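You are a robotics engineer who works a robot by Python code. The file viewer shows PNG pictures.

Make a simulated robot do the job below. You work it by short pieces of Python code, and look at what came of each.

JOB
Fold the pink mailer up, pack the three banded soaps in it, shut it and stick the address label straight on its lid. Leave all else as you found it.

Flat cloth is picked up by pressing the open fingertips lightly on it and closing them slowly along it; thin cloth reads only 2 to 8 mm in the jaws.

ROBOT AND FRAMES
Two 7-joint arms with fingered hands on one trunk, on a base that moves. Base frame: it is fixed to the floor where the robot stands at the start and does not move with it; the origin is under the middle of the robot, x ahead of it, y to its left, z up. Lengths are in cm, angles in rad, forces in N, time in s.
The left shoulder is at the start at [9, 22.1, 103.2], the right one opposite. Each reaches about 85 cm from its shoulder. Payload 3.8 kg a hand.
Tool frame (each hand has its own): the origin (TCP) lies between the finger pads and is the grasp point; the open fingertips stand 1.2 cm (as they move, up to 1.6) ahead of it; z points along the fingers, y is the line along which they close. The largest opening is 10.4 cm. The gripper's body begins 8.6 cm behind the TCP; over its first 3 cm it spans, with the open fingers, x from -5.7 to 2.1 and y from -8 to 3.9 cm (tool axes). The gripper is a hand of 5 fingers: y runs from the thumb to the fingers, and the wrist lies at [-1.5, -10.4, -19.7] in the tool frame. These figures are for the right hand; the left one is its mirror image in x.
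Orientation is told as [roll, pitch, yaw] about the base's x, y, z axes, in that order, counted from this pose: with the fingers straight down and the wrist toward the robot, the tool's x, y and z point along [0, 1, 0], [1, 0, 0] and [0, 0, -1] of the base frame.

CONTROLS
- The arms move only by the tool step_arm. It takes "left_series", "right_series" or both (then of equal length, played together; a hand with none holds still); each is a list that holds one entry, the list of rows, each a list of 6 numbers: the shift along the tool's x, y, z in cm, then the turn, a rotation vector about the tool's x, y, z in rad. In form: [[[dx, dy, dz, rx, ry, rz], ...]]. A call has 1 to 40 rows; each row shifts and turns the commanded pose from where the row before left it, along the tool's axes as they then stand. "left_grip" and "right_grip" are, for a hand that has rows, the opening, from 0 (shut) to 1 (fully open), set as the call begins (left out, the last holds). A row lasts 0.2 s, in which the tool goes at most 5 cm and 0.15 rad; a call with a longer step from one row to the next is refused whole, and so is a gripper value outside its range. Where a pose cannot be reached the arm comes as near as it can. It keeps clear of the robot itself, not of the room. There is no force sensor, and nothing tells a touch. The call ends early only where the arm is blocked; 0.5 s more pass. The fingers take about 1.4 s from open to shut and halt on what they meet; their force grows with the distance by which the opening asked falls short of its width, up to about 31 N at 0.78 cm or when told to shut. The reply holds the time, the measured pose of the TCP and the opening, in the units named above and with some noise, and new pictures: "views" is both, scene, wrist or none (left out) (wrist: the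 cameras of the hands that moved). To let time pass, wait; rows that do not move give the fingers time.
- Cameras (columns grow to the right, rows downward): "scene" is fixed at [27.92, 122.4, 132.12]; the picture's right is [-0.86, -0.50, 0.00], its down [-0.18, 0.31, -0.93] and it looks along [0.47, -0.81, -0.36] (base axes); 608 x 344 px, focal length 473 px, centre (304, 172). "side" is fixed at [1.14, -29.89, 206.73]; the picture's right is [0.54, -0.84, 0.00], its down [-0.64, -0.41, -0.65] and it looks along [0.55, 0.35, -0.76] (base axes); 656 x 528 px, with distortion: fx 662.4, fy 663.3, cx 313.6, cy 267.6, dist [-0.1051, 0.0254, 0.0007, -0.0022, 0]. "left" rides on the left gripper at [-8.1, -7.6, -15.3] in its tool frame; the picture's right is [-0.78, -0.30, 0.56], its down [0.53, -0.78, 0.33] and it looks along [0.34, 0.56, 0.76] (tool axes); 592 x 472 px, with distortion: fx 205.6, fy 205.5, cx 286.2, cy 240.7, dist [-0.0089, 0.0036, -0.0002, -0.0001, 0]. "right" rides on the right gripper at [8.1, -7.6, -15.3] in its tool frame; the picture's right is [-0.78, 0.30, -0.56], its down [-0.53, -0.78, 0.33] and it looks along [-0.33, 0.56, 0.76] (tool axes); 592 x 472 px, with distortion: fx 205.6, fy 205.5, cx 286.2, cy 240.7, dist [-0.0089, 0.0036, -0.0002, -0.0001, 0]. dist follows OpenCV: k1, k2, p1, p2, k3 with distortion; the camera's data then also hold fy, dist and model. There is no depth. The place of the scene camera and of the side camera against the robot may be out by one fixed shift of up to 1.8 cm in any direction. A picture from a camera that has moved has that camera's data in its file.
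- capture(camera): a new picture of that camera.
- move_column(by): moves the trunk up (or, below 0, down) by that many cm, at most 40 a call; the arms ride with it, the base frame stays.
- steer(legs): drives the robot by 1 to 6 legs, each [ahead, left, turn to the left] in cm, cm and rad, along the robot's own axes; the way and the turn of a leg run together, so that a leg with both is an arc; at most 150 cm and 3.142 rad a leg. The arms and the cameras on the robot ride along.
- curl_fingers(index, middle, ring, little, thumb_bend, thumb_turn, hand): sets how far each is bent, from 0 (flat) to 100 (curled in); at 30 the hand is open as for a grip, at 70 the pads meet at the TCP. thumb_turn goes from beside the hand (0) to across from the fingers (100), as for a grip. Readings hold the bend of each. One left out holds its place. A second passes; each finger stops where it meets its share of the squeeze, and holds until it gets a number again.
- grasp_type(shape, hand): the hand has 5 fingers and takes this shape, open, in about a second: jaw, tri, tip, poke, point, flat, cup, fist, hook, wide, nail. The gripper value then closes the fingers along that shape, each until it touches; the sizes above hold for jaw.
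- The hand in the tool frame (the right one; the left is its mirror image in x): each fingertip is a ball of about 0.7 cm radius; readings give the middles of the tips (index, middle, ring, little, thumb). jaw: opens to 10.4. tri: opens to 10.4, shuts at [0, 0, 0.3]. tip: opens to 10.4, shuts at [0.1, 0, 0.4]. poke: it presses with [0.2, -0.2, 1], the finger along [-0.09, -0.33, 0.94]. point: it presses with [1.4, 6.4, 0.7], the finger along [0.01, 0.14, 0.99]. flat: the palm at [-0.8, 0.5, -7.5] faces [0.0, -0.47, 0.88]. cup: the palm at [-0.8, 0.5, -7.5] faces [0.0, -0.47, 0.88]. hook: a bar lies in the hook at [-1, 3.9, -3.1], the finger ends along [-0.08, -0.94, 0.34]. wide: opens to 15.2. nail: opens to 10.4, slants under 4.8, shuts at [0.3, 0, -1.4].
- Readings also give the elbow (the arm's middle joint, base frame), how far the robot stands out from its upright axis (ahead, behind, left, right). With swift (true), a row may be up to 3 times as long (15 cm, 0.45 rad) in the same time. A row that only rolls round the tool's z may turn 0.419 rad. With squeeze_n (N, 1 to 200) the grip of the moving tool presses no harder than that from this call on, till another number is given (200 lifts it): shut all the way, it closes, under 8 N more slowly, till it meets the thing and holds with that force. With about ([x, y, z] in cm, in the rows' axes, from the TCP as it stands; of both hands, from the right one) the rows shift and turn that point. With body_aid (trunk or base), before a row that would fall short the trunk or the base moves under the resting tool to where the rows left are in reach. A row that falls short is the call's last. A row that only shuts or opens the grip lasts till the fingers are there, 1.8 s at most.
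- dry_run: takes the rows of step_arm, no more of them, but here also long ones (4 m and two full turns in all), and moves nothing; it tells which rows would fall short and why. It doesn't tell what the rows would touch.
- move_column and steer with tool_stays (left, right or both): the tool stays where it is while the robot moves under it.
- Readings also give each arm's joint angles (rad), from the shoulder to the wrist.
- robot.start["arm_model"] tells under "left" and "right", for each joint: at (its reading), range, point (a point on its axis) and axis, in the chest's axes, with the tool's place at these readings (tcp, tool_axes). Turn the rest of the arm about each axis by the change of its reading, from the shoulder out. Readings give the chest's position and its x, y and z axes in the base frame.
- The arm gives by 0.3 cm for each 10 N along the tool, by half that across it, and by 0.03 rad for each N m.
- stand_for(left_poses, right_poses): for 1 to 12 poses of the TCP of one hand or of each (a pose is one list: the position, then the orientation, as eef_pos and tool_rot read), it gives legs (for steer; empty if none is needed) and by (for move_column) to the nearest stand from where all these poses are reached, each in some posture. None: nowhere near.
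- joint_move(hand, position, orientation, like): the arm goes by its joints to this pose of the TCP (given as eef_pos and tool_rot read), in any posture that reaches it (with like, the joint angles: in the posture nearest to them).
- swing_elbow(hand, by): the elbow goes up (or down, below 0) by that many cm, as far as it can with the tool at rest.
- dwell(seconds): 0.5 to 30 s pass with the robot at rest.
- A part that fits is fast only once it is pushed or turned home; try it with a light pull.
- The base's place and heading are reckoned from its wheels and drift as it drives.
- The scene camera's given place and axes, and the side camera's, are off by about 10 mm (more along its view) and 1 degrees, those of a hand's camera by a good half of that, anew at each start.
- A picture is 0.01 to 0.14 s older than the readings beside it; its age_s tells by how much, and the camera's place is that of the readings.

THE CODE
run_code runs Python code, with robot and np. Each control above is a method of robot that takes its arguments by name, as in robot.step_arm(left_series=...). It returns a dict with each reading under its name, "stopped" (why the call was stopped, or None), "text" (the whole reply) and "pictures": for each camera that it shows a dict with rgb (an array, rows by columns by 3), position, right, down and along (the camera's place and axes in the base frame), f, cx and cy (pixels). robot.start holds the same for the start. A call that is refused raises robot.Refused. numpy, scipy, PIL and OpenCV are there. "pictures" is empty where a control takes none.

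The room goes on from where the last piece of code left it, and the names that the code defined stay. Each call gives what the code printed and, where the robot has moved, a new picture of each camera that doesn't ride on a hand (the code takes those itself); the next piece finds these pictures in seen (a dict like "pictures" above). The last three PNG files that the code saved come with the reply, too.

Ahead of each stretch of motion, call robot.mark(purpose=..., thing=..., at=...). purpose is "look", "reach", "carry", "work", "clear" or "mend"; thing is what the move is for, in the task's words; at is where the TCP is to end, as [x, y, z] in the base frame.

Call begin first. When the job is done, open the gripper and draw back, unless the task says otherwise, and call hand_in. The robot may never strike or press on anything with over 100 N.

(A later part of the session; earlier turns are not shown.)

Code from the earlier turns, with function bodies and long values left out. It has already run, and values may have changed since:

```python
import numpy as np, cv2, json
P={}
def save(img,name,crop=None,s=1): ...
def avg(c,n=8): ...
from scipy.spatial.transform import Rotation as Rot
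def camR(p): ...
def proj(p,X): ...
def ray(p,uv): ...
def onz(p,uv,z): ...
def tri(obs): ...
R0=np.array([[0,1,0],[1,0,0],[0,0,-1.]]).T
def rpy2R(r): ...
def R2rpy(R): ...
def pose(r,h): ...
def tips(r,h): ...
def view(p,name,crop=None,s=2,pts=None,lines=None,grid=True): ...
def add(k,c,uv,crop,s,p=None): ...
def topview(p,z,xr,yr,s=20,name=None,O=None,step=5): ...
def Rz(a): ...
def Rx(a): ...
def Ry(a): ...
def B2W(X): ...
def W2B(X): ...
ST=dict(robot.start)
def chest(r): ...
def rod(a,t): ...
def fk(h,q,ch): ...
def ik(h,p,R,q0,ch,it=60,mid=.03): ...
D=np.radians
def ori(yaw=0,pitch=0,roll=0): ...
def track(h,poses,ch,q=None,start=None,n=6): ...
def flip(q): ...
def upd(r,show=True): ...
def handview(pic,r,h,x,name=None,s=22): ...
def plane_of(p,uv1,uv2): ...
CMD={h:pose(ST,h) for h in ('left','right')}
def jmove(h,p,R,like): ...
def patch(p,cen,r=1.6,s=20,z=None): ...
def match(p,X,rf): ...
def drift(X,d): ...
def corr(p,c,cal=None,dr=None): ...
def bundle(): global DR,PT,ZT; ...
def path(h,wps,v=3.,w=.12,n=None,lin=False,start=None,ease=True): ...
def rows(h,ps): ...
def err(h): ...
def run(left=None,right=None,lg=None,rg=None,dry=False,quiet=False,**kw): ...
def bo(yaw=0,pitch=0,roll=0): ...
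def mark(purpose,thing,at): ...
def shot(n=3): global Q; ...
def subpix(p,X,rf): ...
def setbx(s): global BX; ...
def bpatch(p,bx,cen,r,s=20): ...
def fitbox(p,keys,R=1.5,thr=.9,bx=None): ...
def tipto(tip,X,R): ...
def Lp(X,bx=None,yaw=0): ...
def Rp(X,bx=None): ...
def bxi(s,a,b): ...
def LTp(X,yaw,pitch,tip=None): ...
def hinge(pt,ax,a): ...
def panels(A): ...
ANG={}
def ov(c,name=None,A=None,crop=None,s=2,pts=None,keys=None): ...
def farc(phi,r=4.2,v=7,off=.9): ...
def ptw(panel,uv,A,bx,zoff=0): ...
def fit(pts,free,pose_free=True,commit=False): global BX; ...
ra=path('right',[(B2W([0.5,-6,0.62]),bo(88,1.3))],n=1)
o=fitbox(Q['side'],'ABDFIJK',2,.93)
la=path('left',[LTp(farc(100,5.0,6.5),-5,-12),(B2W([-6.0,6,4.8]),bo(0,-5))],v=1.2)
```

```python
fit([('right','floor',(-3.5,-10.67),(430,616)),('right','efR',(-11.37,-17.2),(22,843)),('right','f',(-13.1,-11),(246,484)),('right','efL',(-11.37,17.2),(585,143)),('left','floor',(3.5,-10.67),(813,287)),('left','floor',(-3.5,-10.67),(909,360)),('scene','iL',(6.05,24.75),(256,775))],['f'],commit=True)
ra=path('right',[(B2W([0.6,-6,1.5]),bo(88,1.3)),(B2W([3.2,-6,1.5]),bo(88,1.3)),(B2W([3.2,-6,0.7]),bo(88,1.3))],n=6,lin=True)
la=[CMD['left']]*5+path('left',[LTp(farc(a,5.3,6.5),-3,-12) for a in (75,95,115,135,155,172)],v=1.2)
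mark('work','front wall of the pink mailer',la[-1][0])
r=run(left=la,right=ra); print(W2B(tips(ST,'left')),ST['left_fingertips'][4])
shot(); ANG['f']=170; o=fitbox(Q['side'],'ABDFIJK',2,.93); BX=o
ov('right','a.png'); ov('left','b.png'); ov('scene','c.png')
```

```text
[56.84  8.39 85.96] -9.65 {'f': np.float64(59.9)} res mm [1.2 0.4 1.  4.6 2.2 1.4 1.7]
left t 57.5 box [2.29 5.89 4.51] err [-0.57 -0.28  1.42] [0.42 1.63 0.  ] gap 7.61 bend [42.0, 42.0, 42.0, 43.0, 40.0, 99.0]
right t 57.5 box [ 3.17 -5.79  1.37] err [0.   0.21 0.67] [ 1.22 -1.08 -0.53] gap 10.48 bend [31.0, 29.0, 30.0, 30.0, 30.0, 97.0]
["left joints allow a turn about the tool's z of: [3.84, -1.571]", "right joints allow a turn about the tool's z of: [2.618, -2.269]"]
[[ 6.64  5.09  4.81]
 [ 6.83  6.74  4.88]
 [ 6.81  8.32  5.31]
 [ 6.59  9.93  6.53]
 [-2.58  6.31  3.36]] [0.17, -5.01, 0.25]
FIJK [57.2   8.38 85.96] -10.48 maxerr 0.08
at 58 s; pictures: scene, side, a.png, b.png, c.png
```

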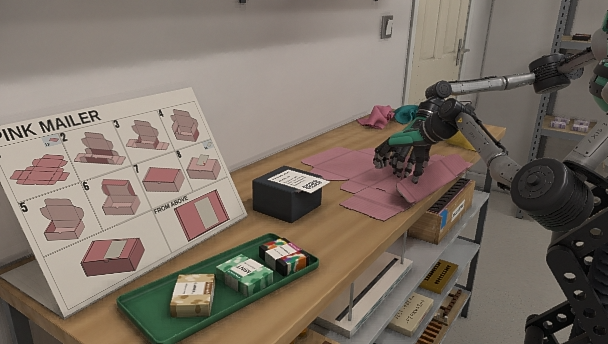

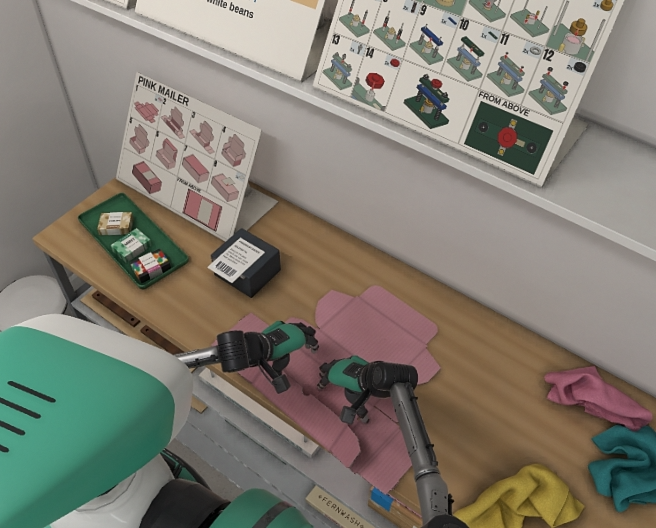

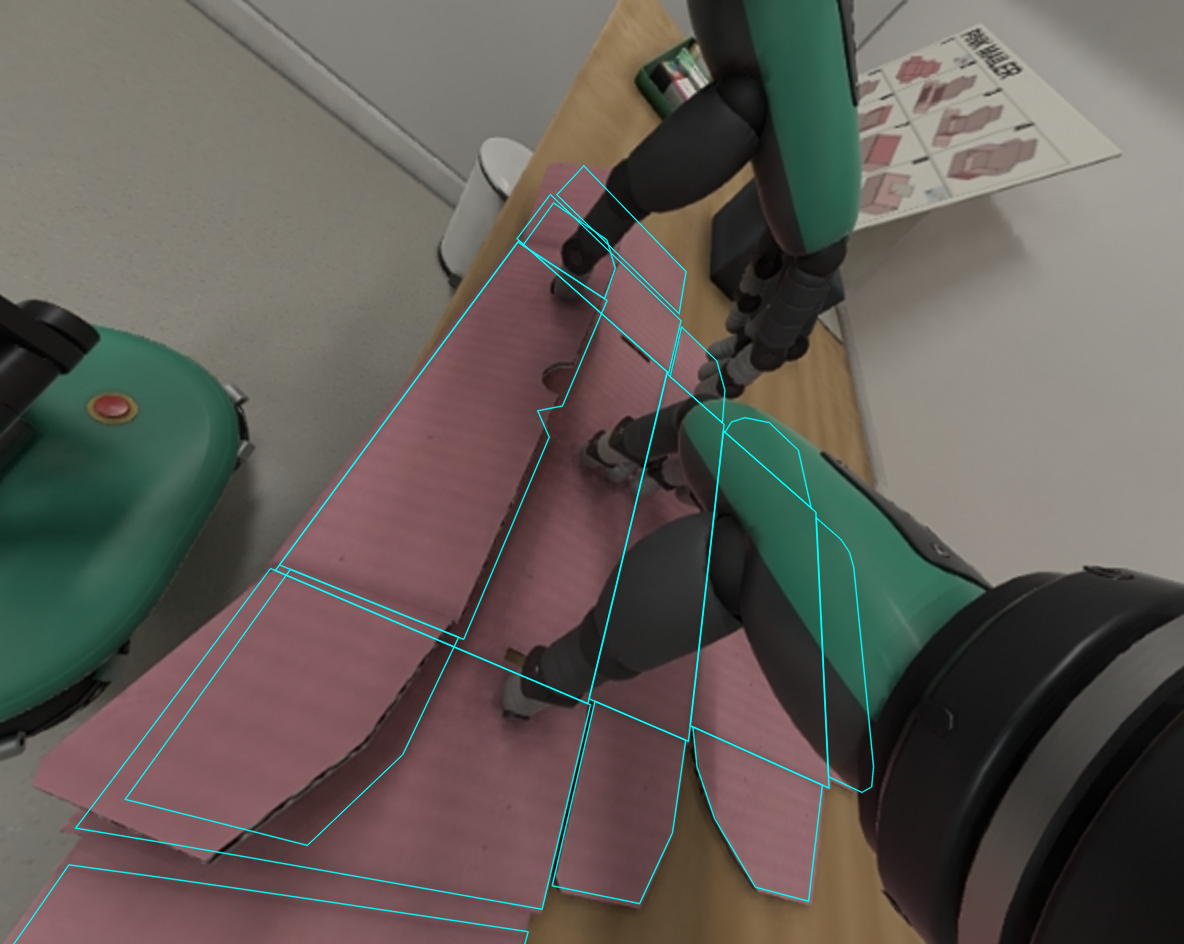

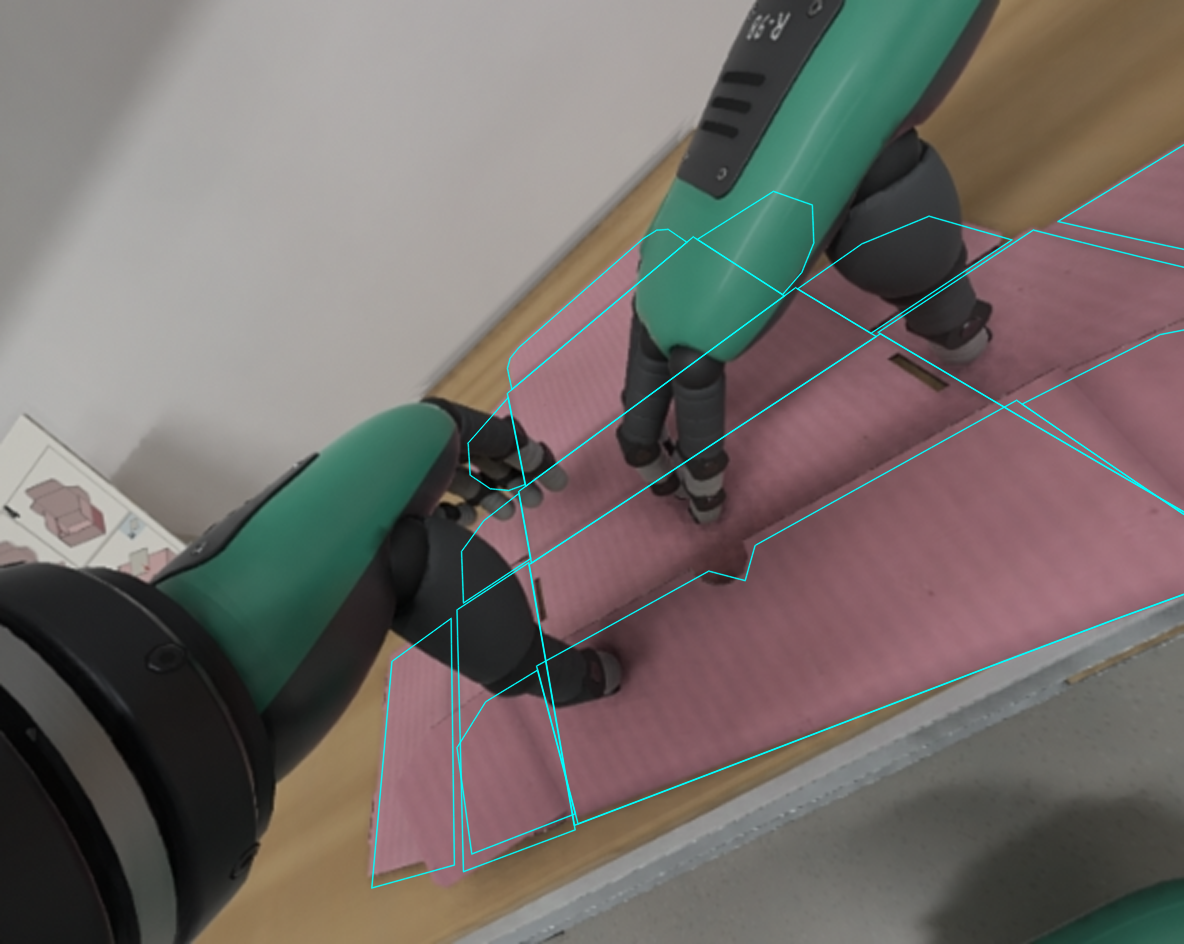

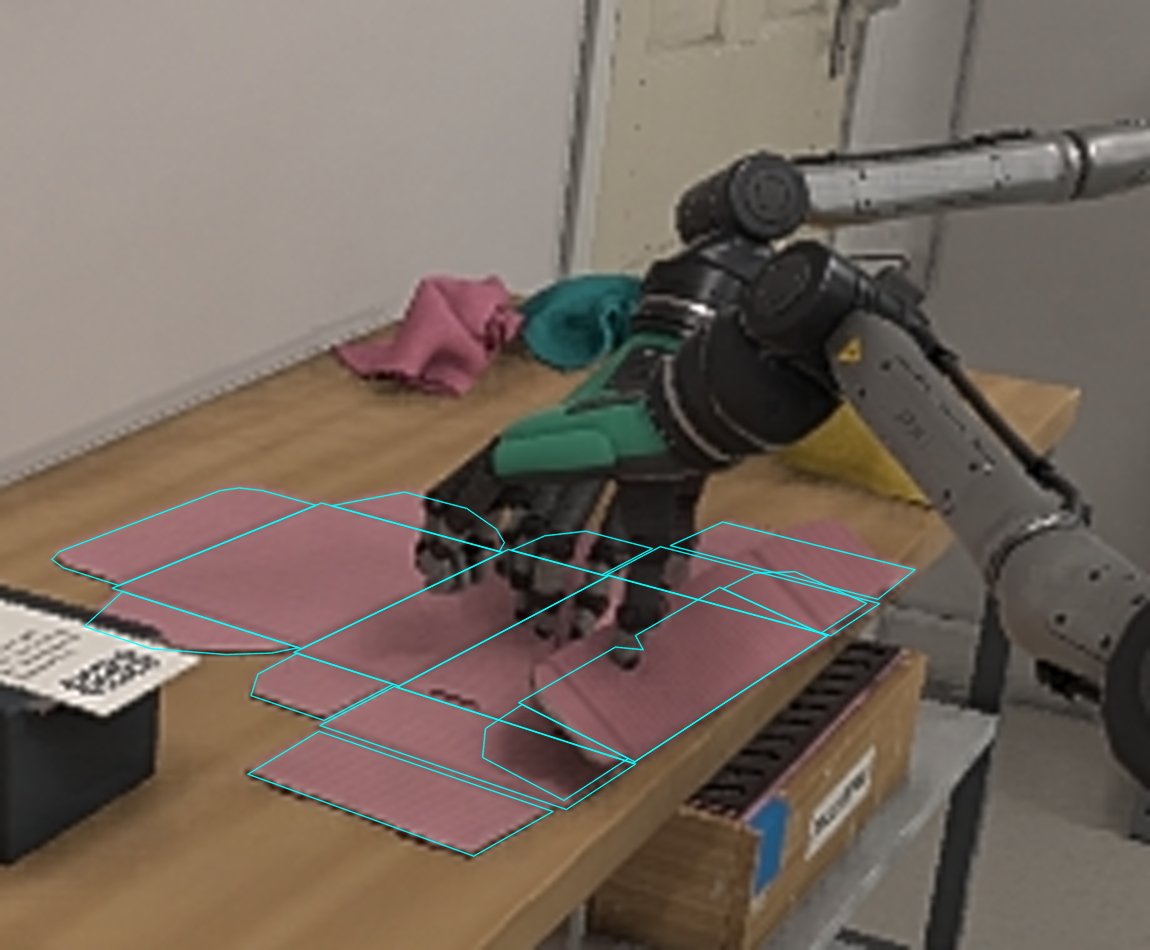

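```python
ANG.update(f=150,efR=-15,efL=-15)
fit([('left','floor',(3.5,-10.67),(918,372)),('right','floor',(3.5,10.67),(635,348)),('right','efR',(-11.37,-17.2),(207,861)),('right','efR',(-6.95,-17.2),(34,785)),('right','f',(-13.1,-11),(455,625)),('left','f',(-13.1,-11),(1060,368)),('left','f',(-12.05,0),(728,584)),('right','ebR',(11.37,-17.2),(640,906)),('scene','iL',(6.05,24.75),(248,773))],['f','efR'],commit=True)
la=path('left',[LTp(farc(a,5.3,6.3,1.0),-3,-12) for a in (150,130,105,80)]+[LTp([-12,6,3.5],-3,-17)],v=1.5)
mark('clear','front wall of the pink mailer',la[-1][0])
r=run(left=la); print(W2B(tips(ST,'left')),ST['left_fingertips'][4])
shot(); ANG.update(f=70,efR=0,efL=0); o=fitbox(Q['side'],'ABDFIJK',2,.93); BX=o
ov('right','a.png'); ov('left','b.png'); ov('scene','c.png')
```

```text
[57.22  8.38 85.96] -10.5 {'f': np.float64(144.6), 'efR': np.float64(-22.7)} res mm [1.4 0.8 3.6 1.5 2.9 1.9 3.9 1.7 0.5]
left t 60.7 box [-7.8   5.92  5.16] err [ 0.08  0.15 -0.02] [ 0.22 -0.01 -0.07] gap 7.23 bend [42.0, 42.0, 42.0, 43.0, 43.0, 99.0]
["left joints allow a turn about the tool's z of: [5.061, -1.571]"]
[[ -3.51   5.12   5.96]
 [ -3.33   6.77   6.05]
 [ -3.4    8.36   6.47]
 [ -3.75   9.97   7.65]
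 [-11.95   6.13   3.63]] [-0.02, -4.42, 0.25]
BFIJK [57.76  8.3  85.96] -12.68 maxerr 0.11
at 61 s; pictures: scene, side, a.png, b.png, c.png
```

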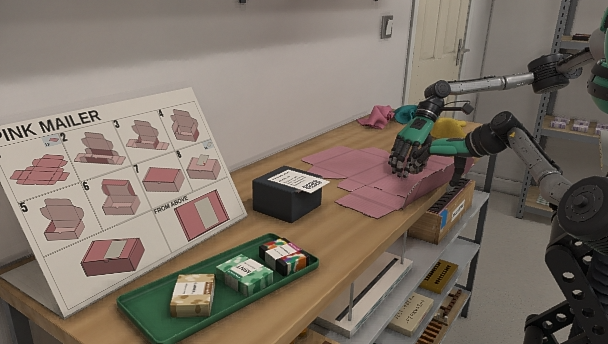

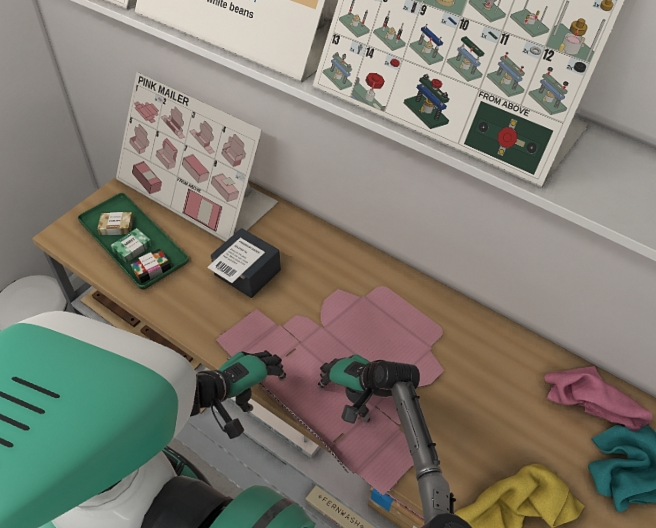

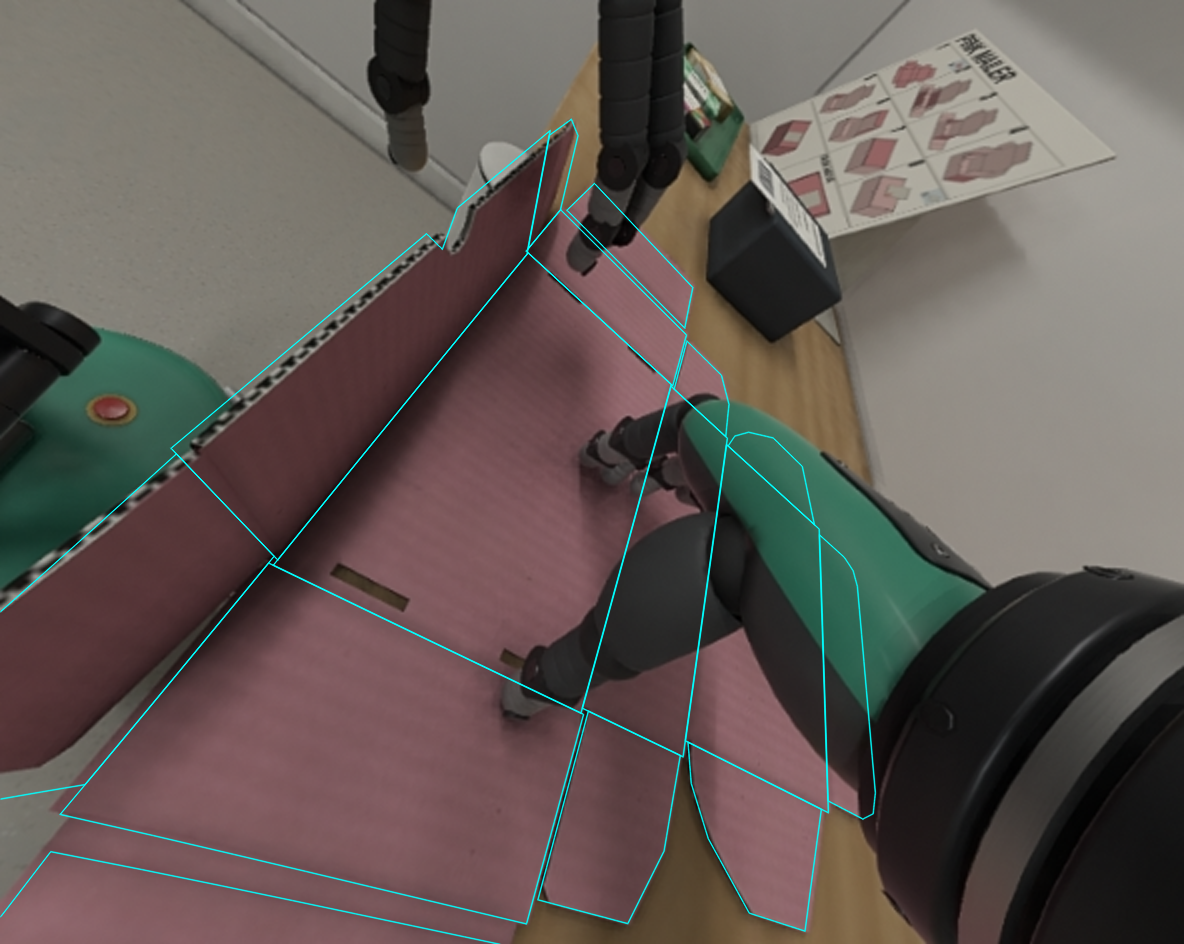

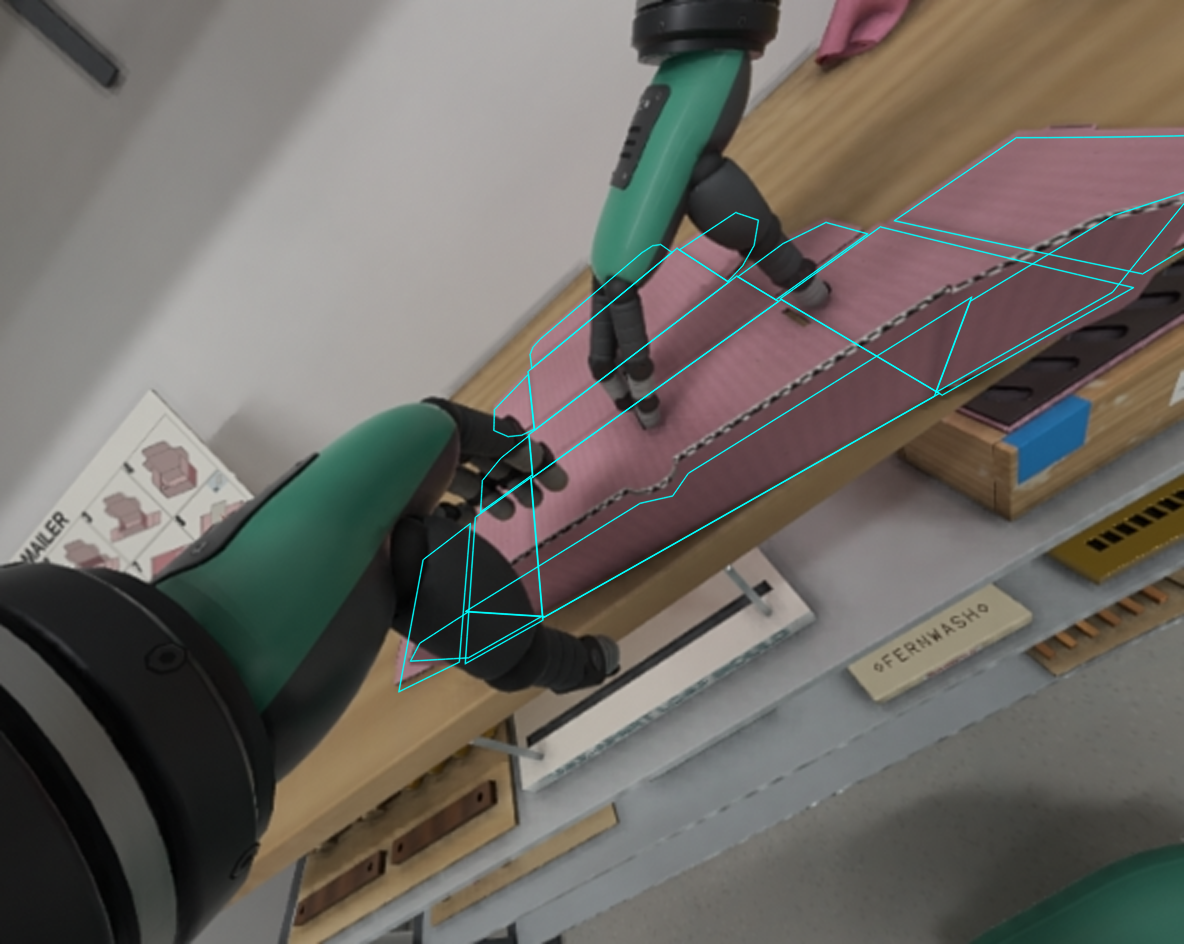

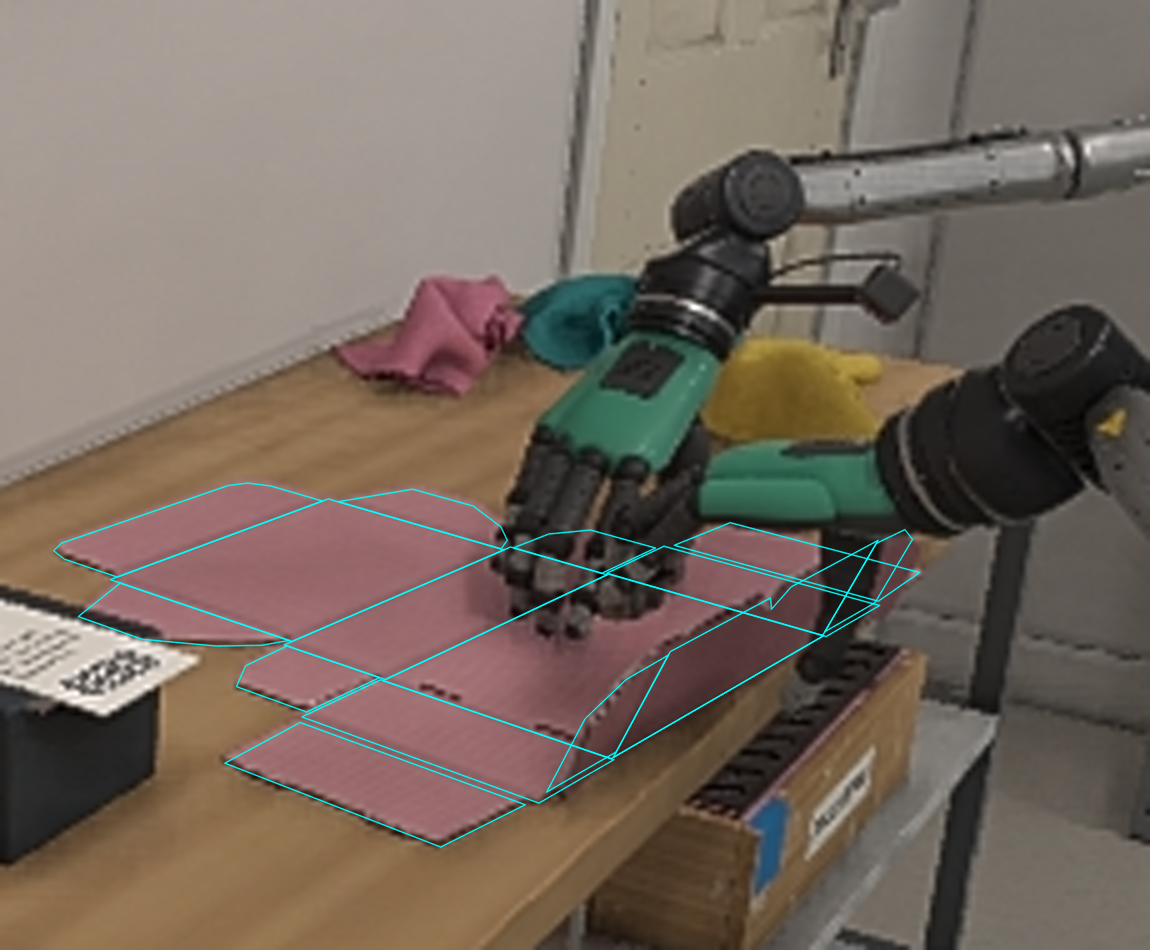

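```python
ANG.update(f=73,efR=-7,efL=-7)
fit([('right','floor',(-3.5,-10.67),(370,587)),('right','f',(-13.1,-11),(190,448)),('right','f',(-12.05,0),(453,252)),('left','f',(-13.1,-11),(950,290)),('left','f',(-12.05,0),(655,490)),('right','ebR',(11.37,-17.2),(626,921)),('right','dR',(23.4,-15.8),(805,929)),('scene','iL',(6.05,24.75),(224,762)),('right','efL',(-11.37,17.2),(572,122))],['f'],commit=True)
sc=corr(P['scene'],'scene'); sd=corr(P['side'],'side')
# yellow cloth: crest seen by the scene camera, for a few depths
for uv in [(440,118),(448,118),(455,120)]:
    v=ray(sc,uv); print([(sc['position']+v*(y-sc['position'][1])/v[1]) for y in (-32,-38)])
FI=[1.09,9.68,-2.58]
def Fp(X,yaw=90,pitch=-14,roll=0,tip=None): return tipto(FI if tip is None else tip,B2W(X),Rz(BX['th'])@Rz(D(yaw))@Ry(D(pitch))@Rot.from_rotvec(D(roll)*R0@np.array([0,.8,.6])).as_matrix()@R0)
seq=[Fp([12.3,-20,9],90,-5),Fp([12.3,-19,3.5]),Fp([12.3,-9.3,2.5]),Fp([7.5,-9.3,6],90,-25,20),Fp([2.5,-9.3,4.2],90,-25,20)]
for s_,o in zip(seq,track('right',seq,chest(ST))): print(o[0],'%.2f %.2f m%.2f'%o[1:4],'J6',o[4][5],'flange',s_[0]+s_[1]@[-1.5,-5.7,-13.5],'little',W2B(s_[0]+s_[1]@[-5.4,7.79,-3.74]))
```

```text
[57.69  8.45 85.96] -12.84 {'f': np.float64(74.8)} res mm [0.7 1.9 0.5 2.1 4.2 1.1 1.7 0.7 6.9]
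[array([ 61.83, -32.  ,  93.84]), array([ 63.19, -38.  ,  92.32])]
[array([ 59.26, -32.  ,  94.23]), array([ 60.52, -38.  ,  92.73])]
[array([ 56.95, -32.  ,  93.91]), array([ 58.12, -38.  ,  92.4 ])]
[ 0.86  0.85 -0.77  1.02  1.81 -1.35 -1.46] 0.00 0.00 m0.66 J6 [ 62.96 -35.37 110.29] flange [ 64.15 -30.23 104.5 ] little [ 18.79 -21.98   9.99]
[ 0.79  0.63 -0.56  0.67  1.76 -1.4  -1.75] 0.00 0.00 m0.61 J6 [ 62.71 -36.47 101.23] flange [ 64.08 -30.51  96.34] little [ 18.79 -21.11   4.17]
[ 0.76  0.48 -0.53  0.77  1.62 -1.29 -1.61] 0.00 0.00 m0.72 J6 [ 64.87 -27.01 100.23] flange [ 66.24 -21.06  95.34] little [ 18.79 -11.41   3.17]
[ 0.52  0.54 -0.38  1.02  1.77 -1.39 -1.29] 0.00 0.00 m0.62 J6 [ 60.14 -28.    98.03] flange [ 60.98 -21.05  94.52] little [ 13.53 -11.96   4.09]
[ 0.31  0.58 -0.32  1.24  1.76 -1.33 -1.25] 0.00 0.00 m0.68 J6 [ 55.26 -26.89  96.23] flange [ 56.11 -19.94  92.72] little [  8.53 -11.96   2.29]
at 61 s; pictures: none, as the robot has not moved
```

```python
ANG.update(f=74.5)
ra=path('right',[(B2W([3.3,-6.2,3.5]),bo(88,1)),Fp([11,-13,9],89,-3),Fp([12.5,-17,10],90,-6)],v=2.5)
PIN=(B2W([-7.7,-6,4.0]),bo(0,-15))
la=[CMD['left']]*4+path('left',[(B2W([-7.8,1,4.6]),bo(0,-15)),PIN],v=2.2)
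run(left=la,right=ra,dry=True)
def rigid(pt,axis,ang,t=(0,0,0),yaw=0):
    R=Rot.from_rotvec(np.array(axis)/np.linalg.norm(axis)*D(ang)).as_matrix(); Y=Rz(D(yaw)); c=BX['c']
    return lambda p,Rr=None:((Y@(R@(p-pt)+pt-c)+c+t),None if Rr is None else Y@R@Rr)
a_,b_=B2W([0,24.8,0]),B2W([32,8,0])
LIFT=lambda s,s2:rigid(a_,a_-b_,14*s,np.array([1,4,0])*s2,3*s2)
print(W2B(LIFT(1,0)(PIN[0])[0]),W2B(LIFT(1,0)(B2W([12,-17,0]))[0]))
lb=[LIFT(s,s)(*PIN) for s in np.linspace(0,1,7)[1:]]
run(left=la+lb,right=ra,dry=True)
for o in track('left',[PIN,lb[-1]],chest(ST)): print(o[0],'%.2f %.2f m%.2f'%o[1:4],'J6',o[4][5],o[4][3])
```

```text
every row is in reach
left fingertips at the last pose, as now bent (base frame): [[53.0, 2.8, 90.6], [53.4, 4.5, 90.6], [53.6, 6.1, 91.0], [53.6, 7.6, 92.3], [44.8, 5.3, 88.5]]
right fingertips at the last pose, as now bent (base frame): [[65.8, -14.5, 92.7], [67.5, -14.9, 92.6], [69.2, -15.2, 93.0], [70.6, -15.9, 94.9], [63.8, -26.0, 91.6]]
[-6.82 -4.33 11.34] [ 12.43 -16.17   7.6 ]
every row is in reach
left fingertips at the last pose, as now bent (base frame): [[55.5, 8.2, 97.6], [55.8, 9.8, 97.2], [56.0, 11.5, 97.3], [56.1, 13.2, 98.2], [47.0, 9.9, 96.3]]
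right fingertips at the last pose, as now bent (base frame): [[65.8, -14.5, 92.7], [67.5, -14.9, 92.6], [69.2, -15.2, 93.0], [70.6, -15.9, 94.9], [63.8, -26.0, 91.6]]
[ 0.18  0.28 -1.02  2.05 -0.41 -1.28  0.88] 0.00 0.00 m0.46 J6 [ 34.37   9.14 106.31] [19.44 37.58 99.07]
[ 0.24  0.37 -0.75  2.25  0.04 -1.4   0.84] 0.00 0.00 m0.26 J6 [ 39.03  16.68 114.56] [ 21.58  40.77 100.42]
at 61 s; pictures: scene, side
```

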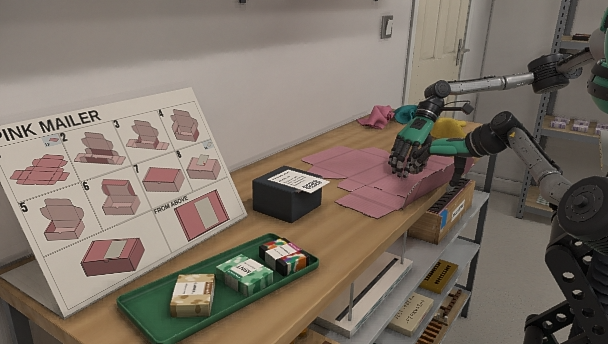

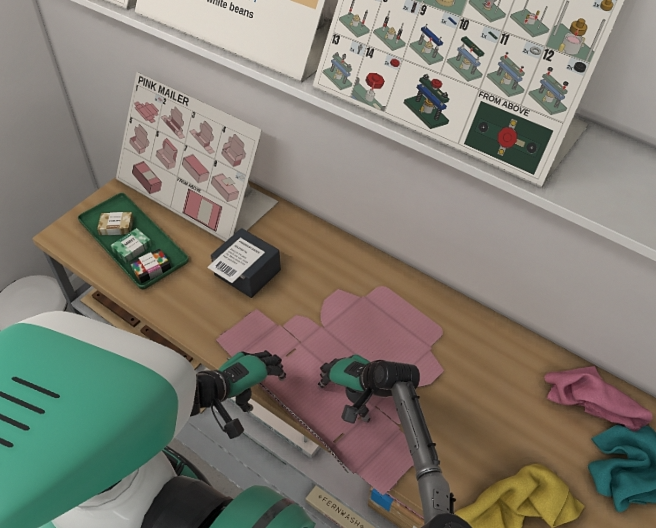

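```python
ra=path('right',[(B2W([3.3,-6.2,3.5]),bo(88,1)),Fp([11,-12,10],89,-3),Fp([13,-15.5,11.5],90,-6)],v=2.5)
mark('reach','front wall of the pink mailer',PIN[0])
r=run(left=la,right=ra)
r=upd(robot.grasp_type(shape='flat',hand='right')); print(r['right_fingertips'],r['right_bend'])
r=run(left=[CMD['left']],lg=0,squeeze_n=20); print(r['left_fingertips'],r['right_fingertips'])
shot(); o=fitbox(Q['side'],'ABDFIJK',2,.93)
ov('right','a.png'); ov('left','b.png'); ov('side','c.png')
```

```text
left t 64.0 box [-7.78 -5.98  3.97] err [-0.07  0.03 -0.03] [0.29 0.04 0.03] gap 7.23 bend [42.0, 42.0, 42.0, 43.0, 43.0, 99.0]
right t 64.0 box [ 14.22 -24.71   7.84] err [ 0.16  0.11 -0.09] [-0.21  0.05  0.25] gap 10.41 bend [31.0, 30.0, 30.0, 30.0, 30.0, 97.0]
["left joints allow a turn about the tool's z of: [4.538, -0.873]", "right joints allow a turn about the tool's z of: [4.014, -0.698]"]
[[1.08, 9.62, -2.41], [-1.04, 10.43, -1.68], [-3.2, 9.47, -2.1], [-5.37, 7.16, -3.16], [4.97, 5.12, -4.45]] [0.0, 1.0, 3.0, 5.0, 32.0, 9.0]
left t 68.2 box [-7.77 -5.99  3.96] err [-0.07  0.02 -0.04] [ 0.29  0.04 -0.09] gap 0.0 bend [71.0, 71.0, 71.0, 44.0, 67.0, 100.0]
["left joints allow a turn about the tool's z of: [4.538, -0.873]"]
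[[-0.69, 0.22, 0.47], [1.12, 0.26, 0.32], [2.75, 0.24, 0.18], [4.29, 4.18, -1.18], [0.01, -1.05, 0.31]] [[1.08, 9.62, -2.41], [-1.11, 10.6, -2.02], [-3.2, 9.78, -2.38], [-5.42, 7.31, -3.29], [4.13, 5.63, -4.78]]
BDFK [57.63  8.36 85.96] -12.73 maxerr 0.04
at 68 s; pictures: scene, side, a.png, b.png, c.png
```

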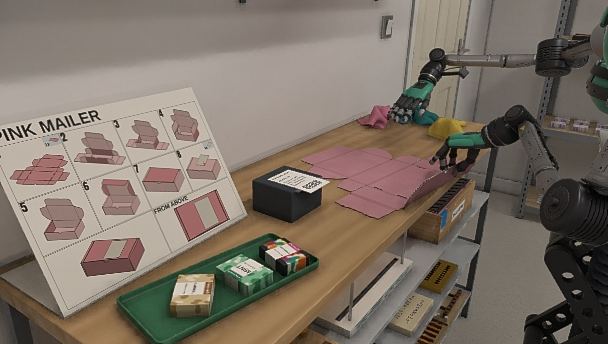

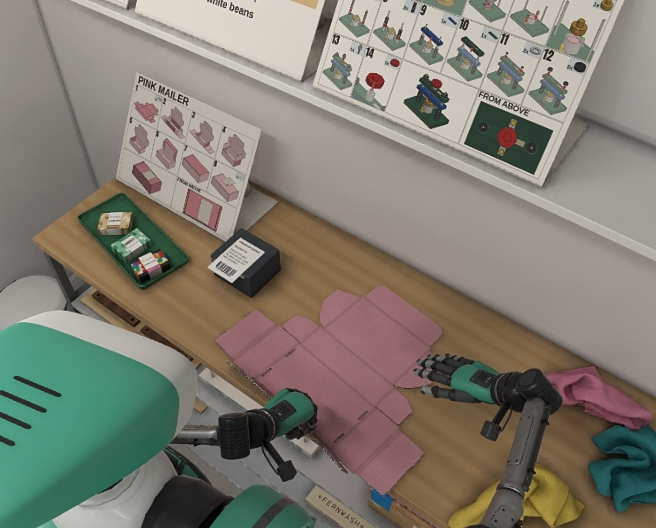

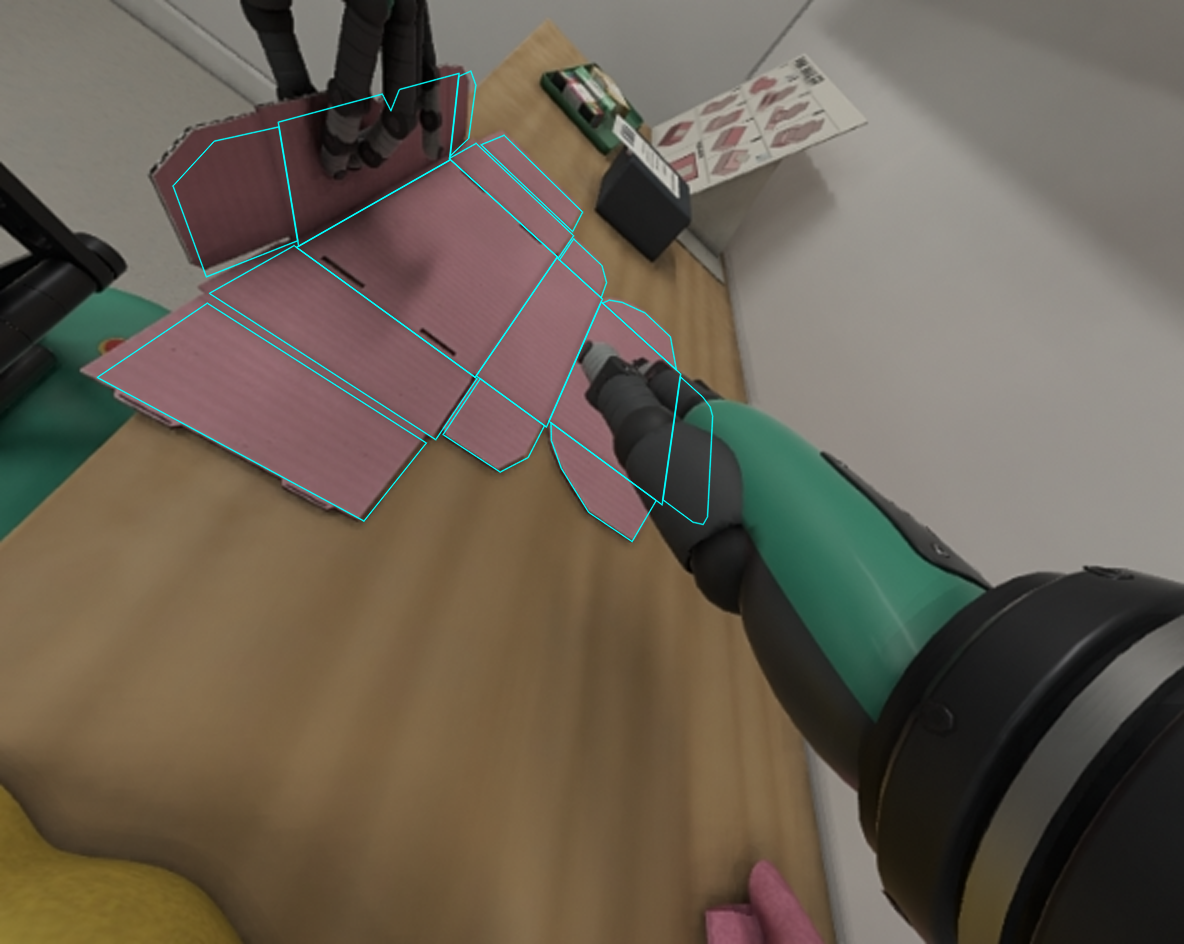

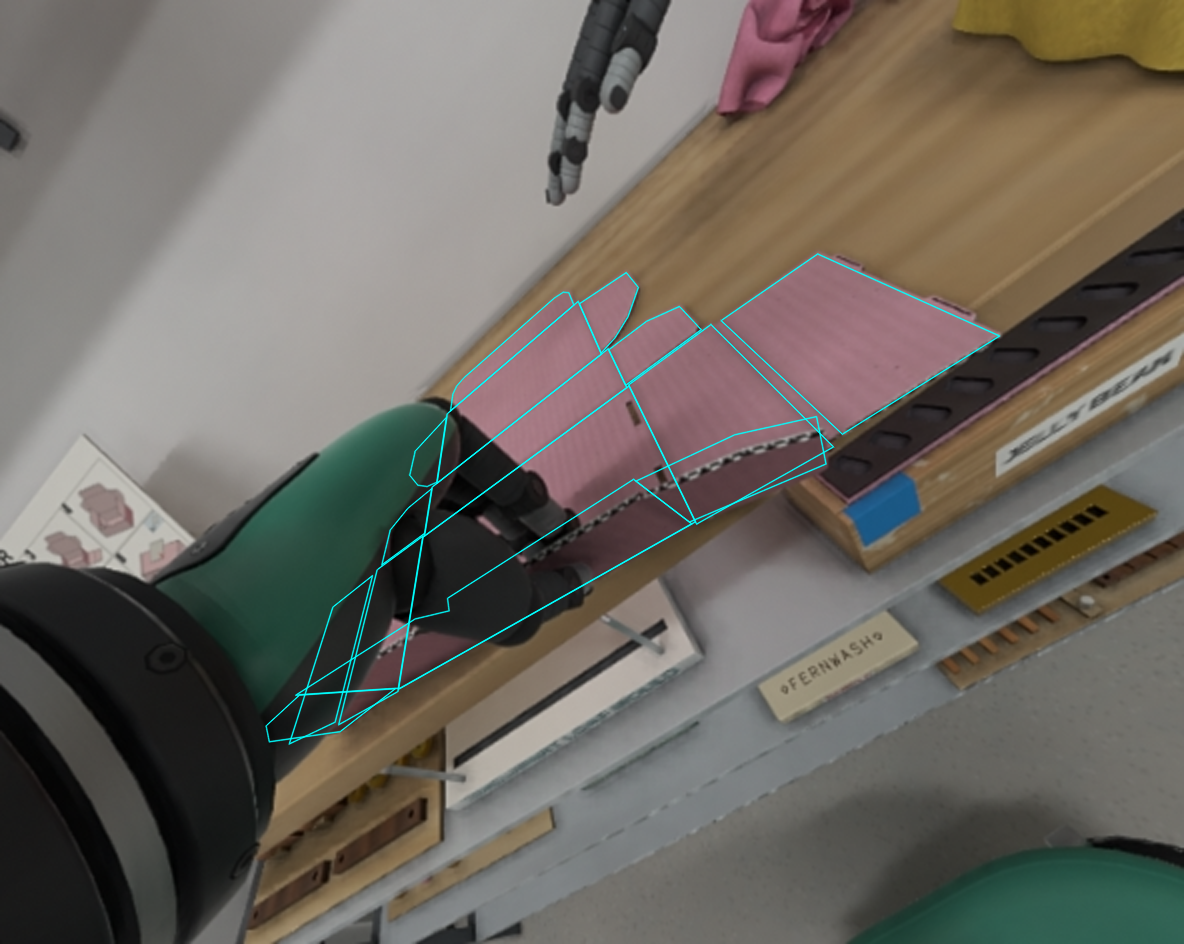

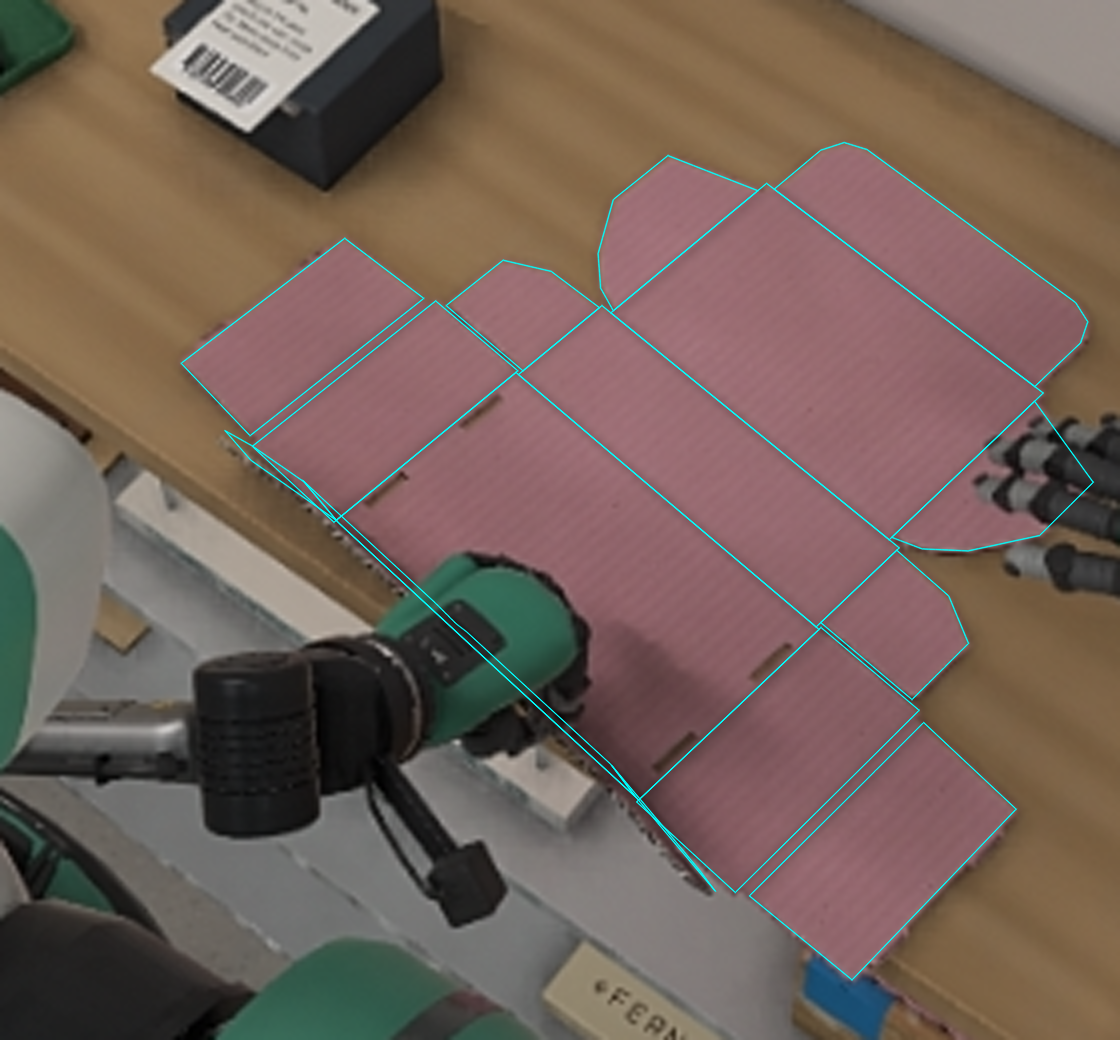

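```python
r=upd(robot.curl_fingers(hand='right',thumb_bend=100,thumb_turn=35)); print(r['right_fingertips'],r['right_bend'])
mark('work','pink mailer',lb[-1][0])
r=run(left=lb); print(r['left_fingertips'],r['right_fingertips'],r['right_bend'])
shot()
view(Q['right'],'a.png',None,2); view(Q['scene'],'b.png',(290,50,520,240),5); view(Q['side'],'c.png',(220,250,530,510),4)
```

```text
[[1.08, 9.62, -2.41], [-1.11, 10.6, -2.02], [-3.2, 9.78, -2.38], [-5.42, 7.31, -3.29], [3.94, 4.13, -4.67]] [0.0, 0.0, 0.0, 2.0, 98.0, 6.0]
left t 71.2 box [-6.5  -0.41 11.34] err [ 0.03  0.15 -0.01] [-0.01 -0.11 -0.19] gap 0.0 bend [71.0, 71.0, 71.0, 45.0, 67.0, 100.0]
["left joints allow a turn about the tool's z of: [4.189, -1.047]"]
[[-0.57, 0.2, 0.39], [1.0, 0.21, 0.25], [2.67, 0.16, 0.06], [4.32, 4.16, -1.19], [-0.12, -0.97, 0.33]] [[1.08, 9.62, -2.41], [-1.11, 10.6, -2.02], [-3.2, 9.78, -2.38], [-5.55, 7.32, -3.4], [3.83, 4.17, -4.62]] [0.0, 0.0, 0.0, 2.0, 99.0, 6.0]
at 71 s; pictures: scene, side, a.png, b.png, c.png
```

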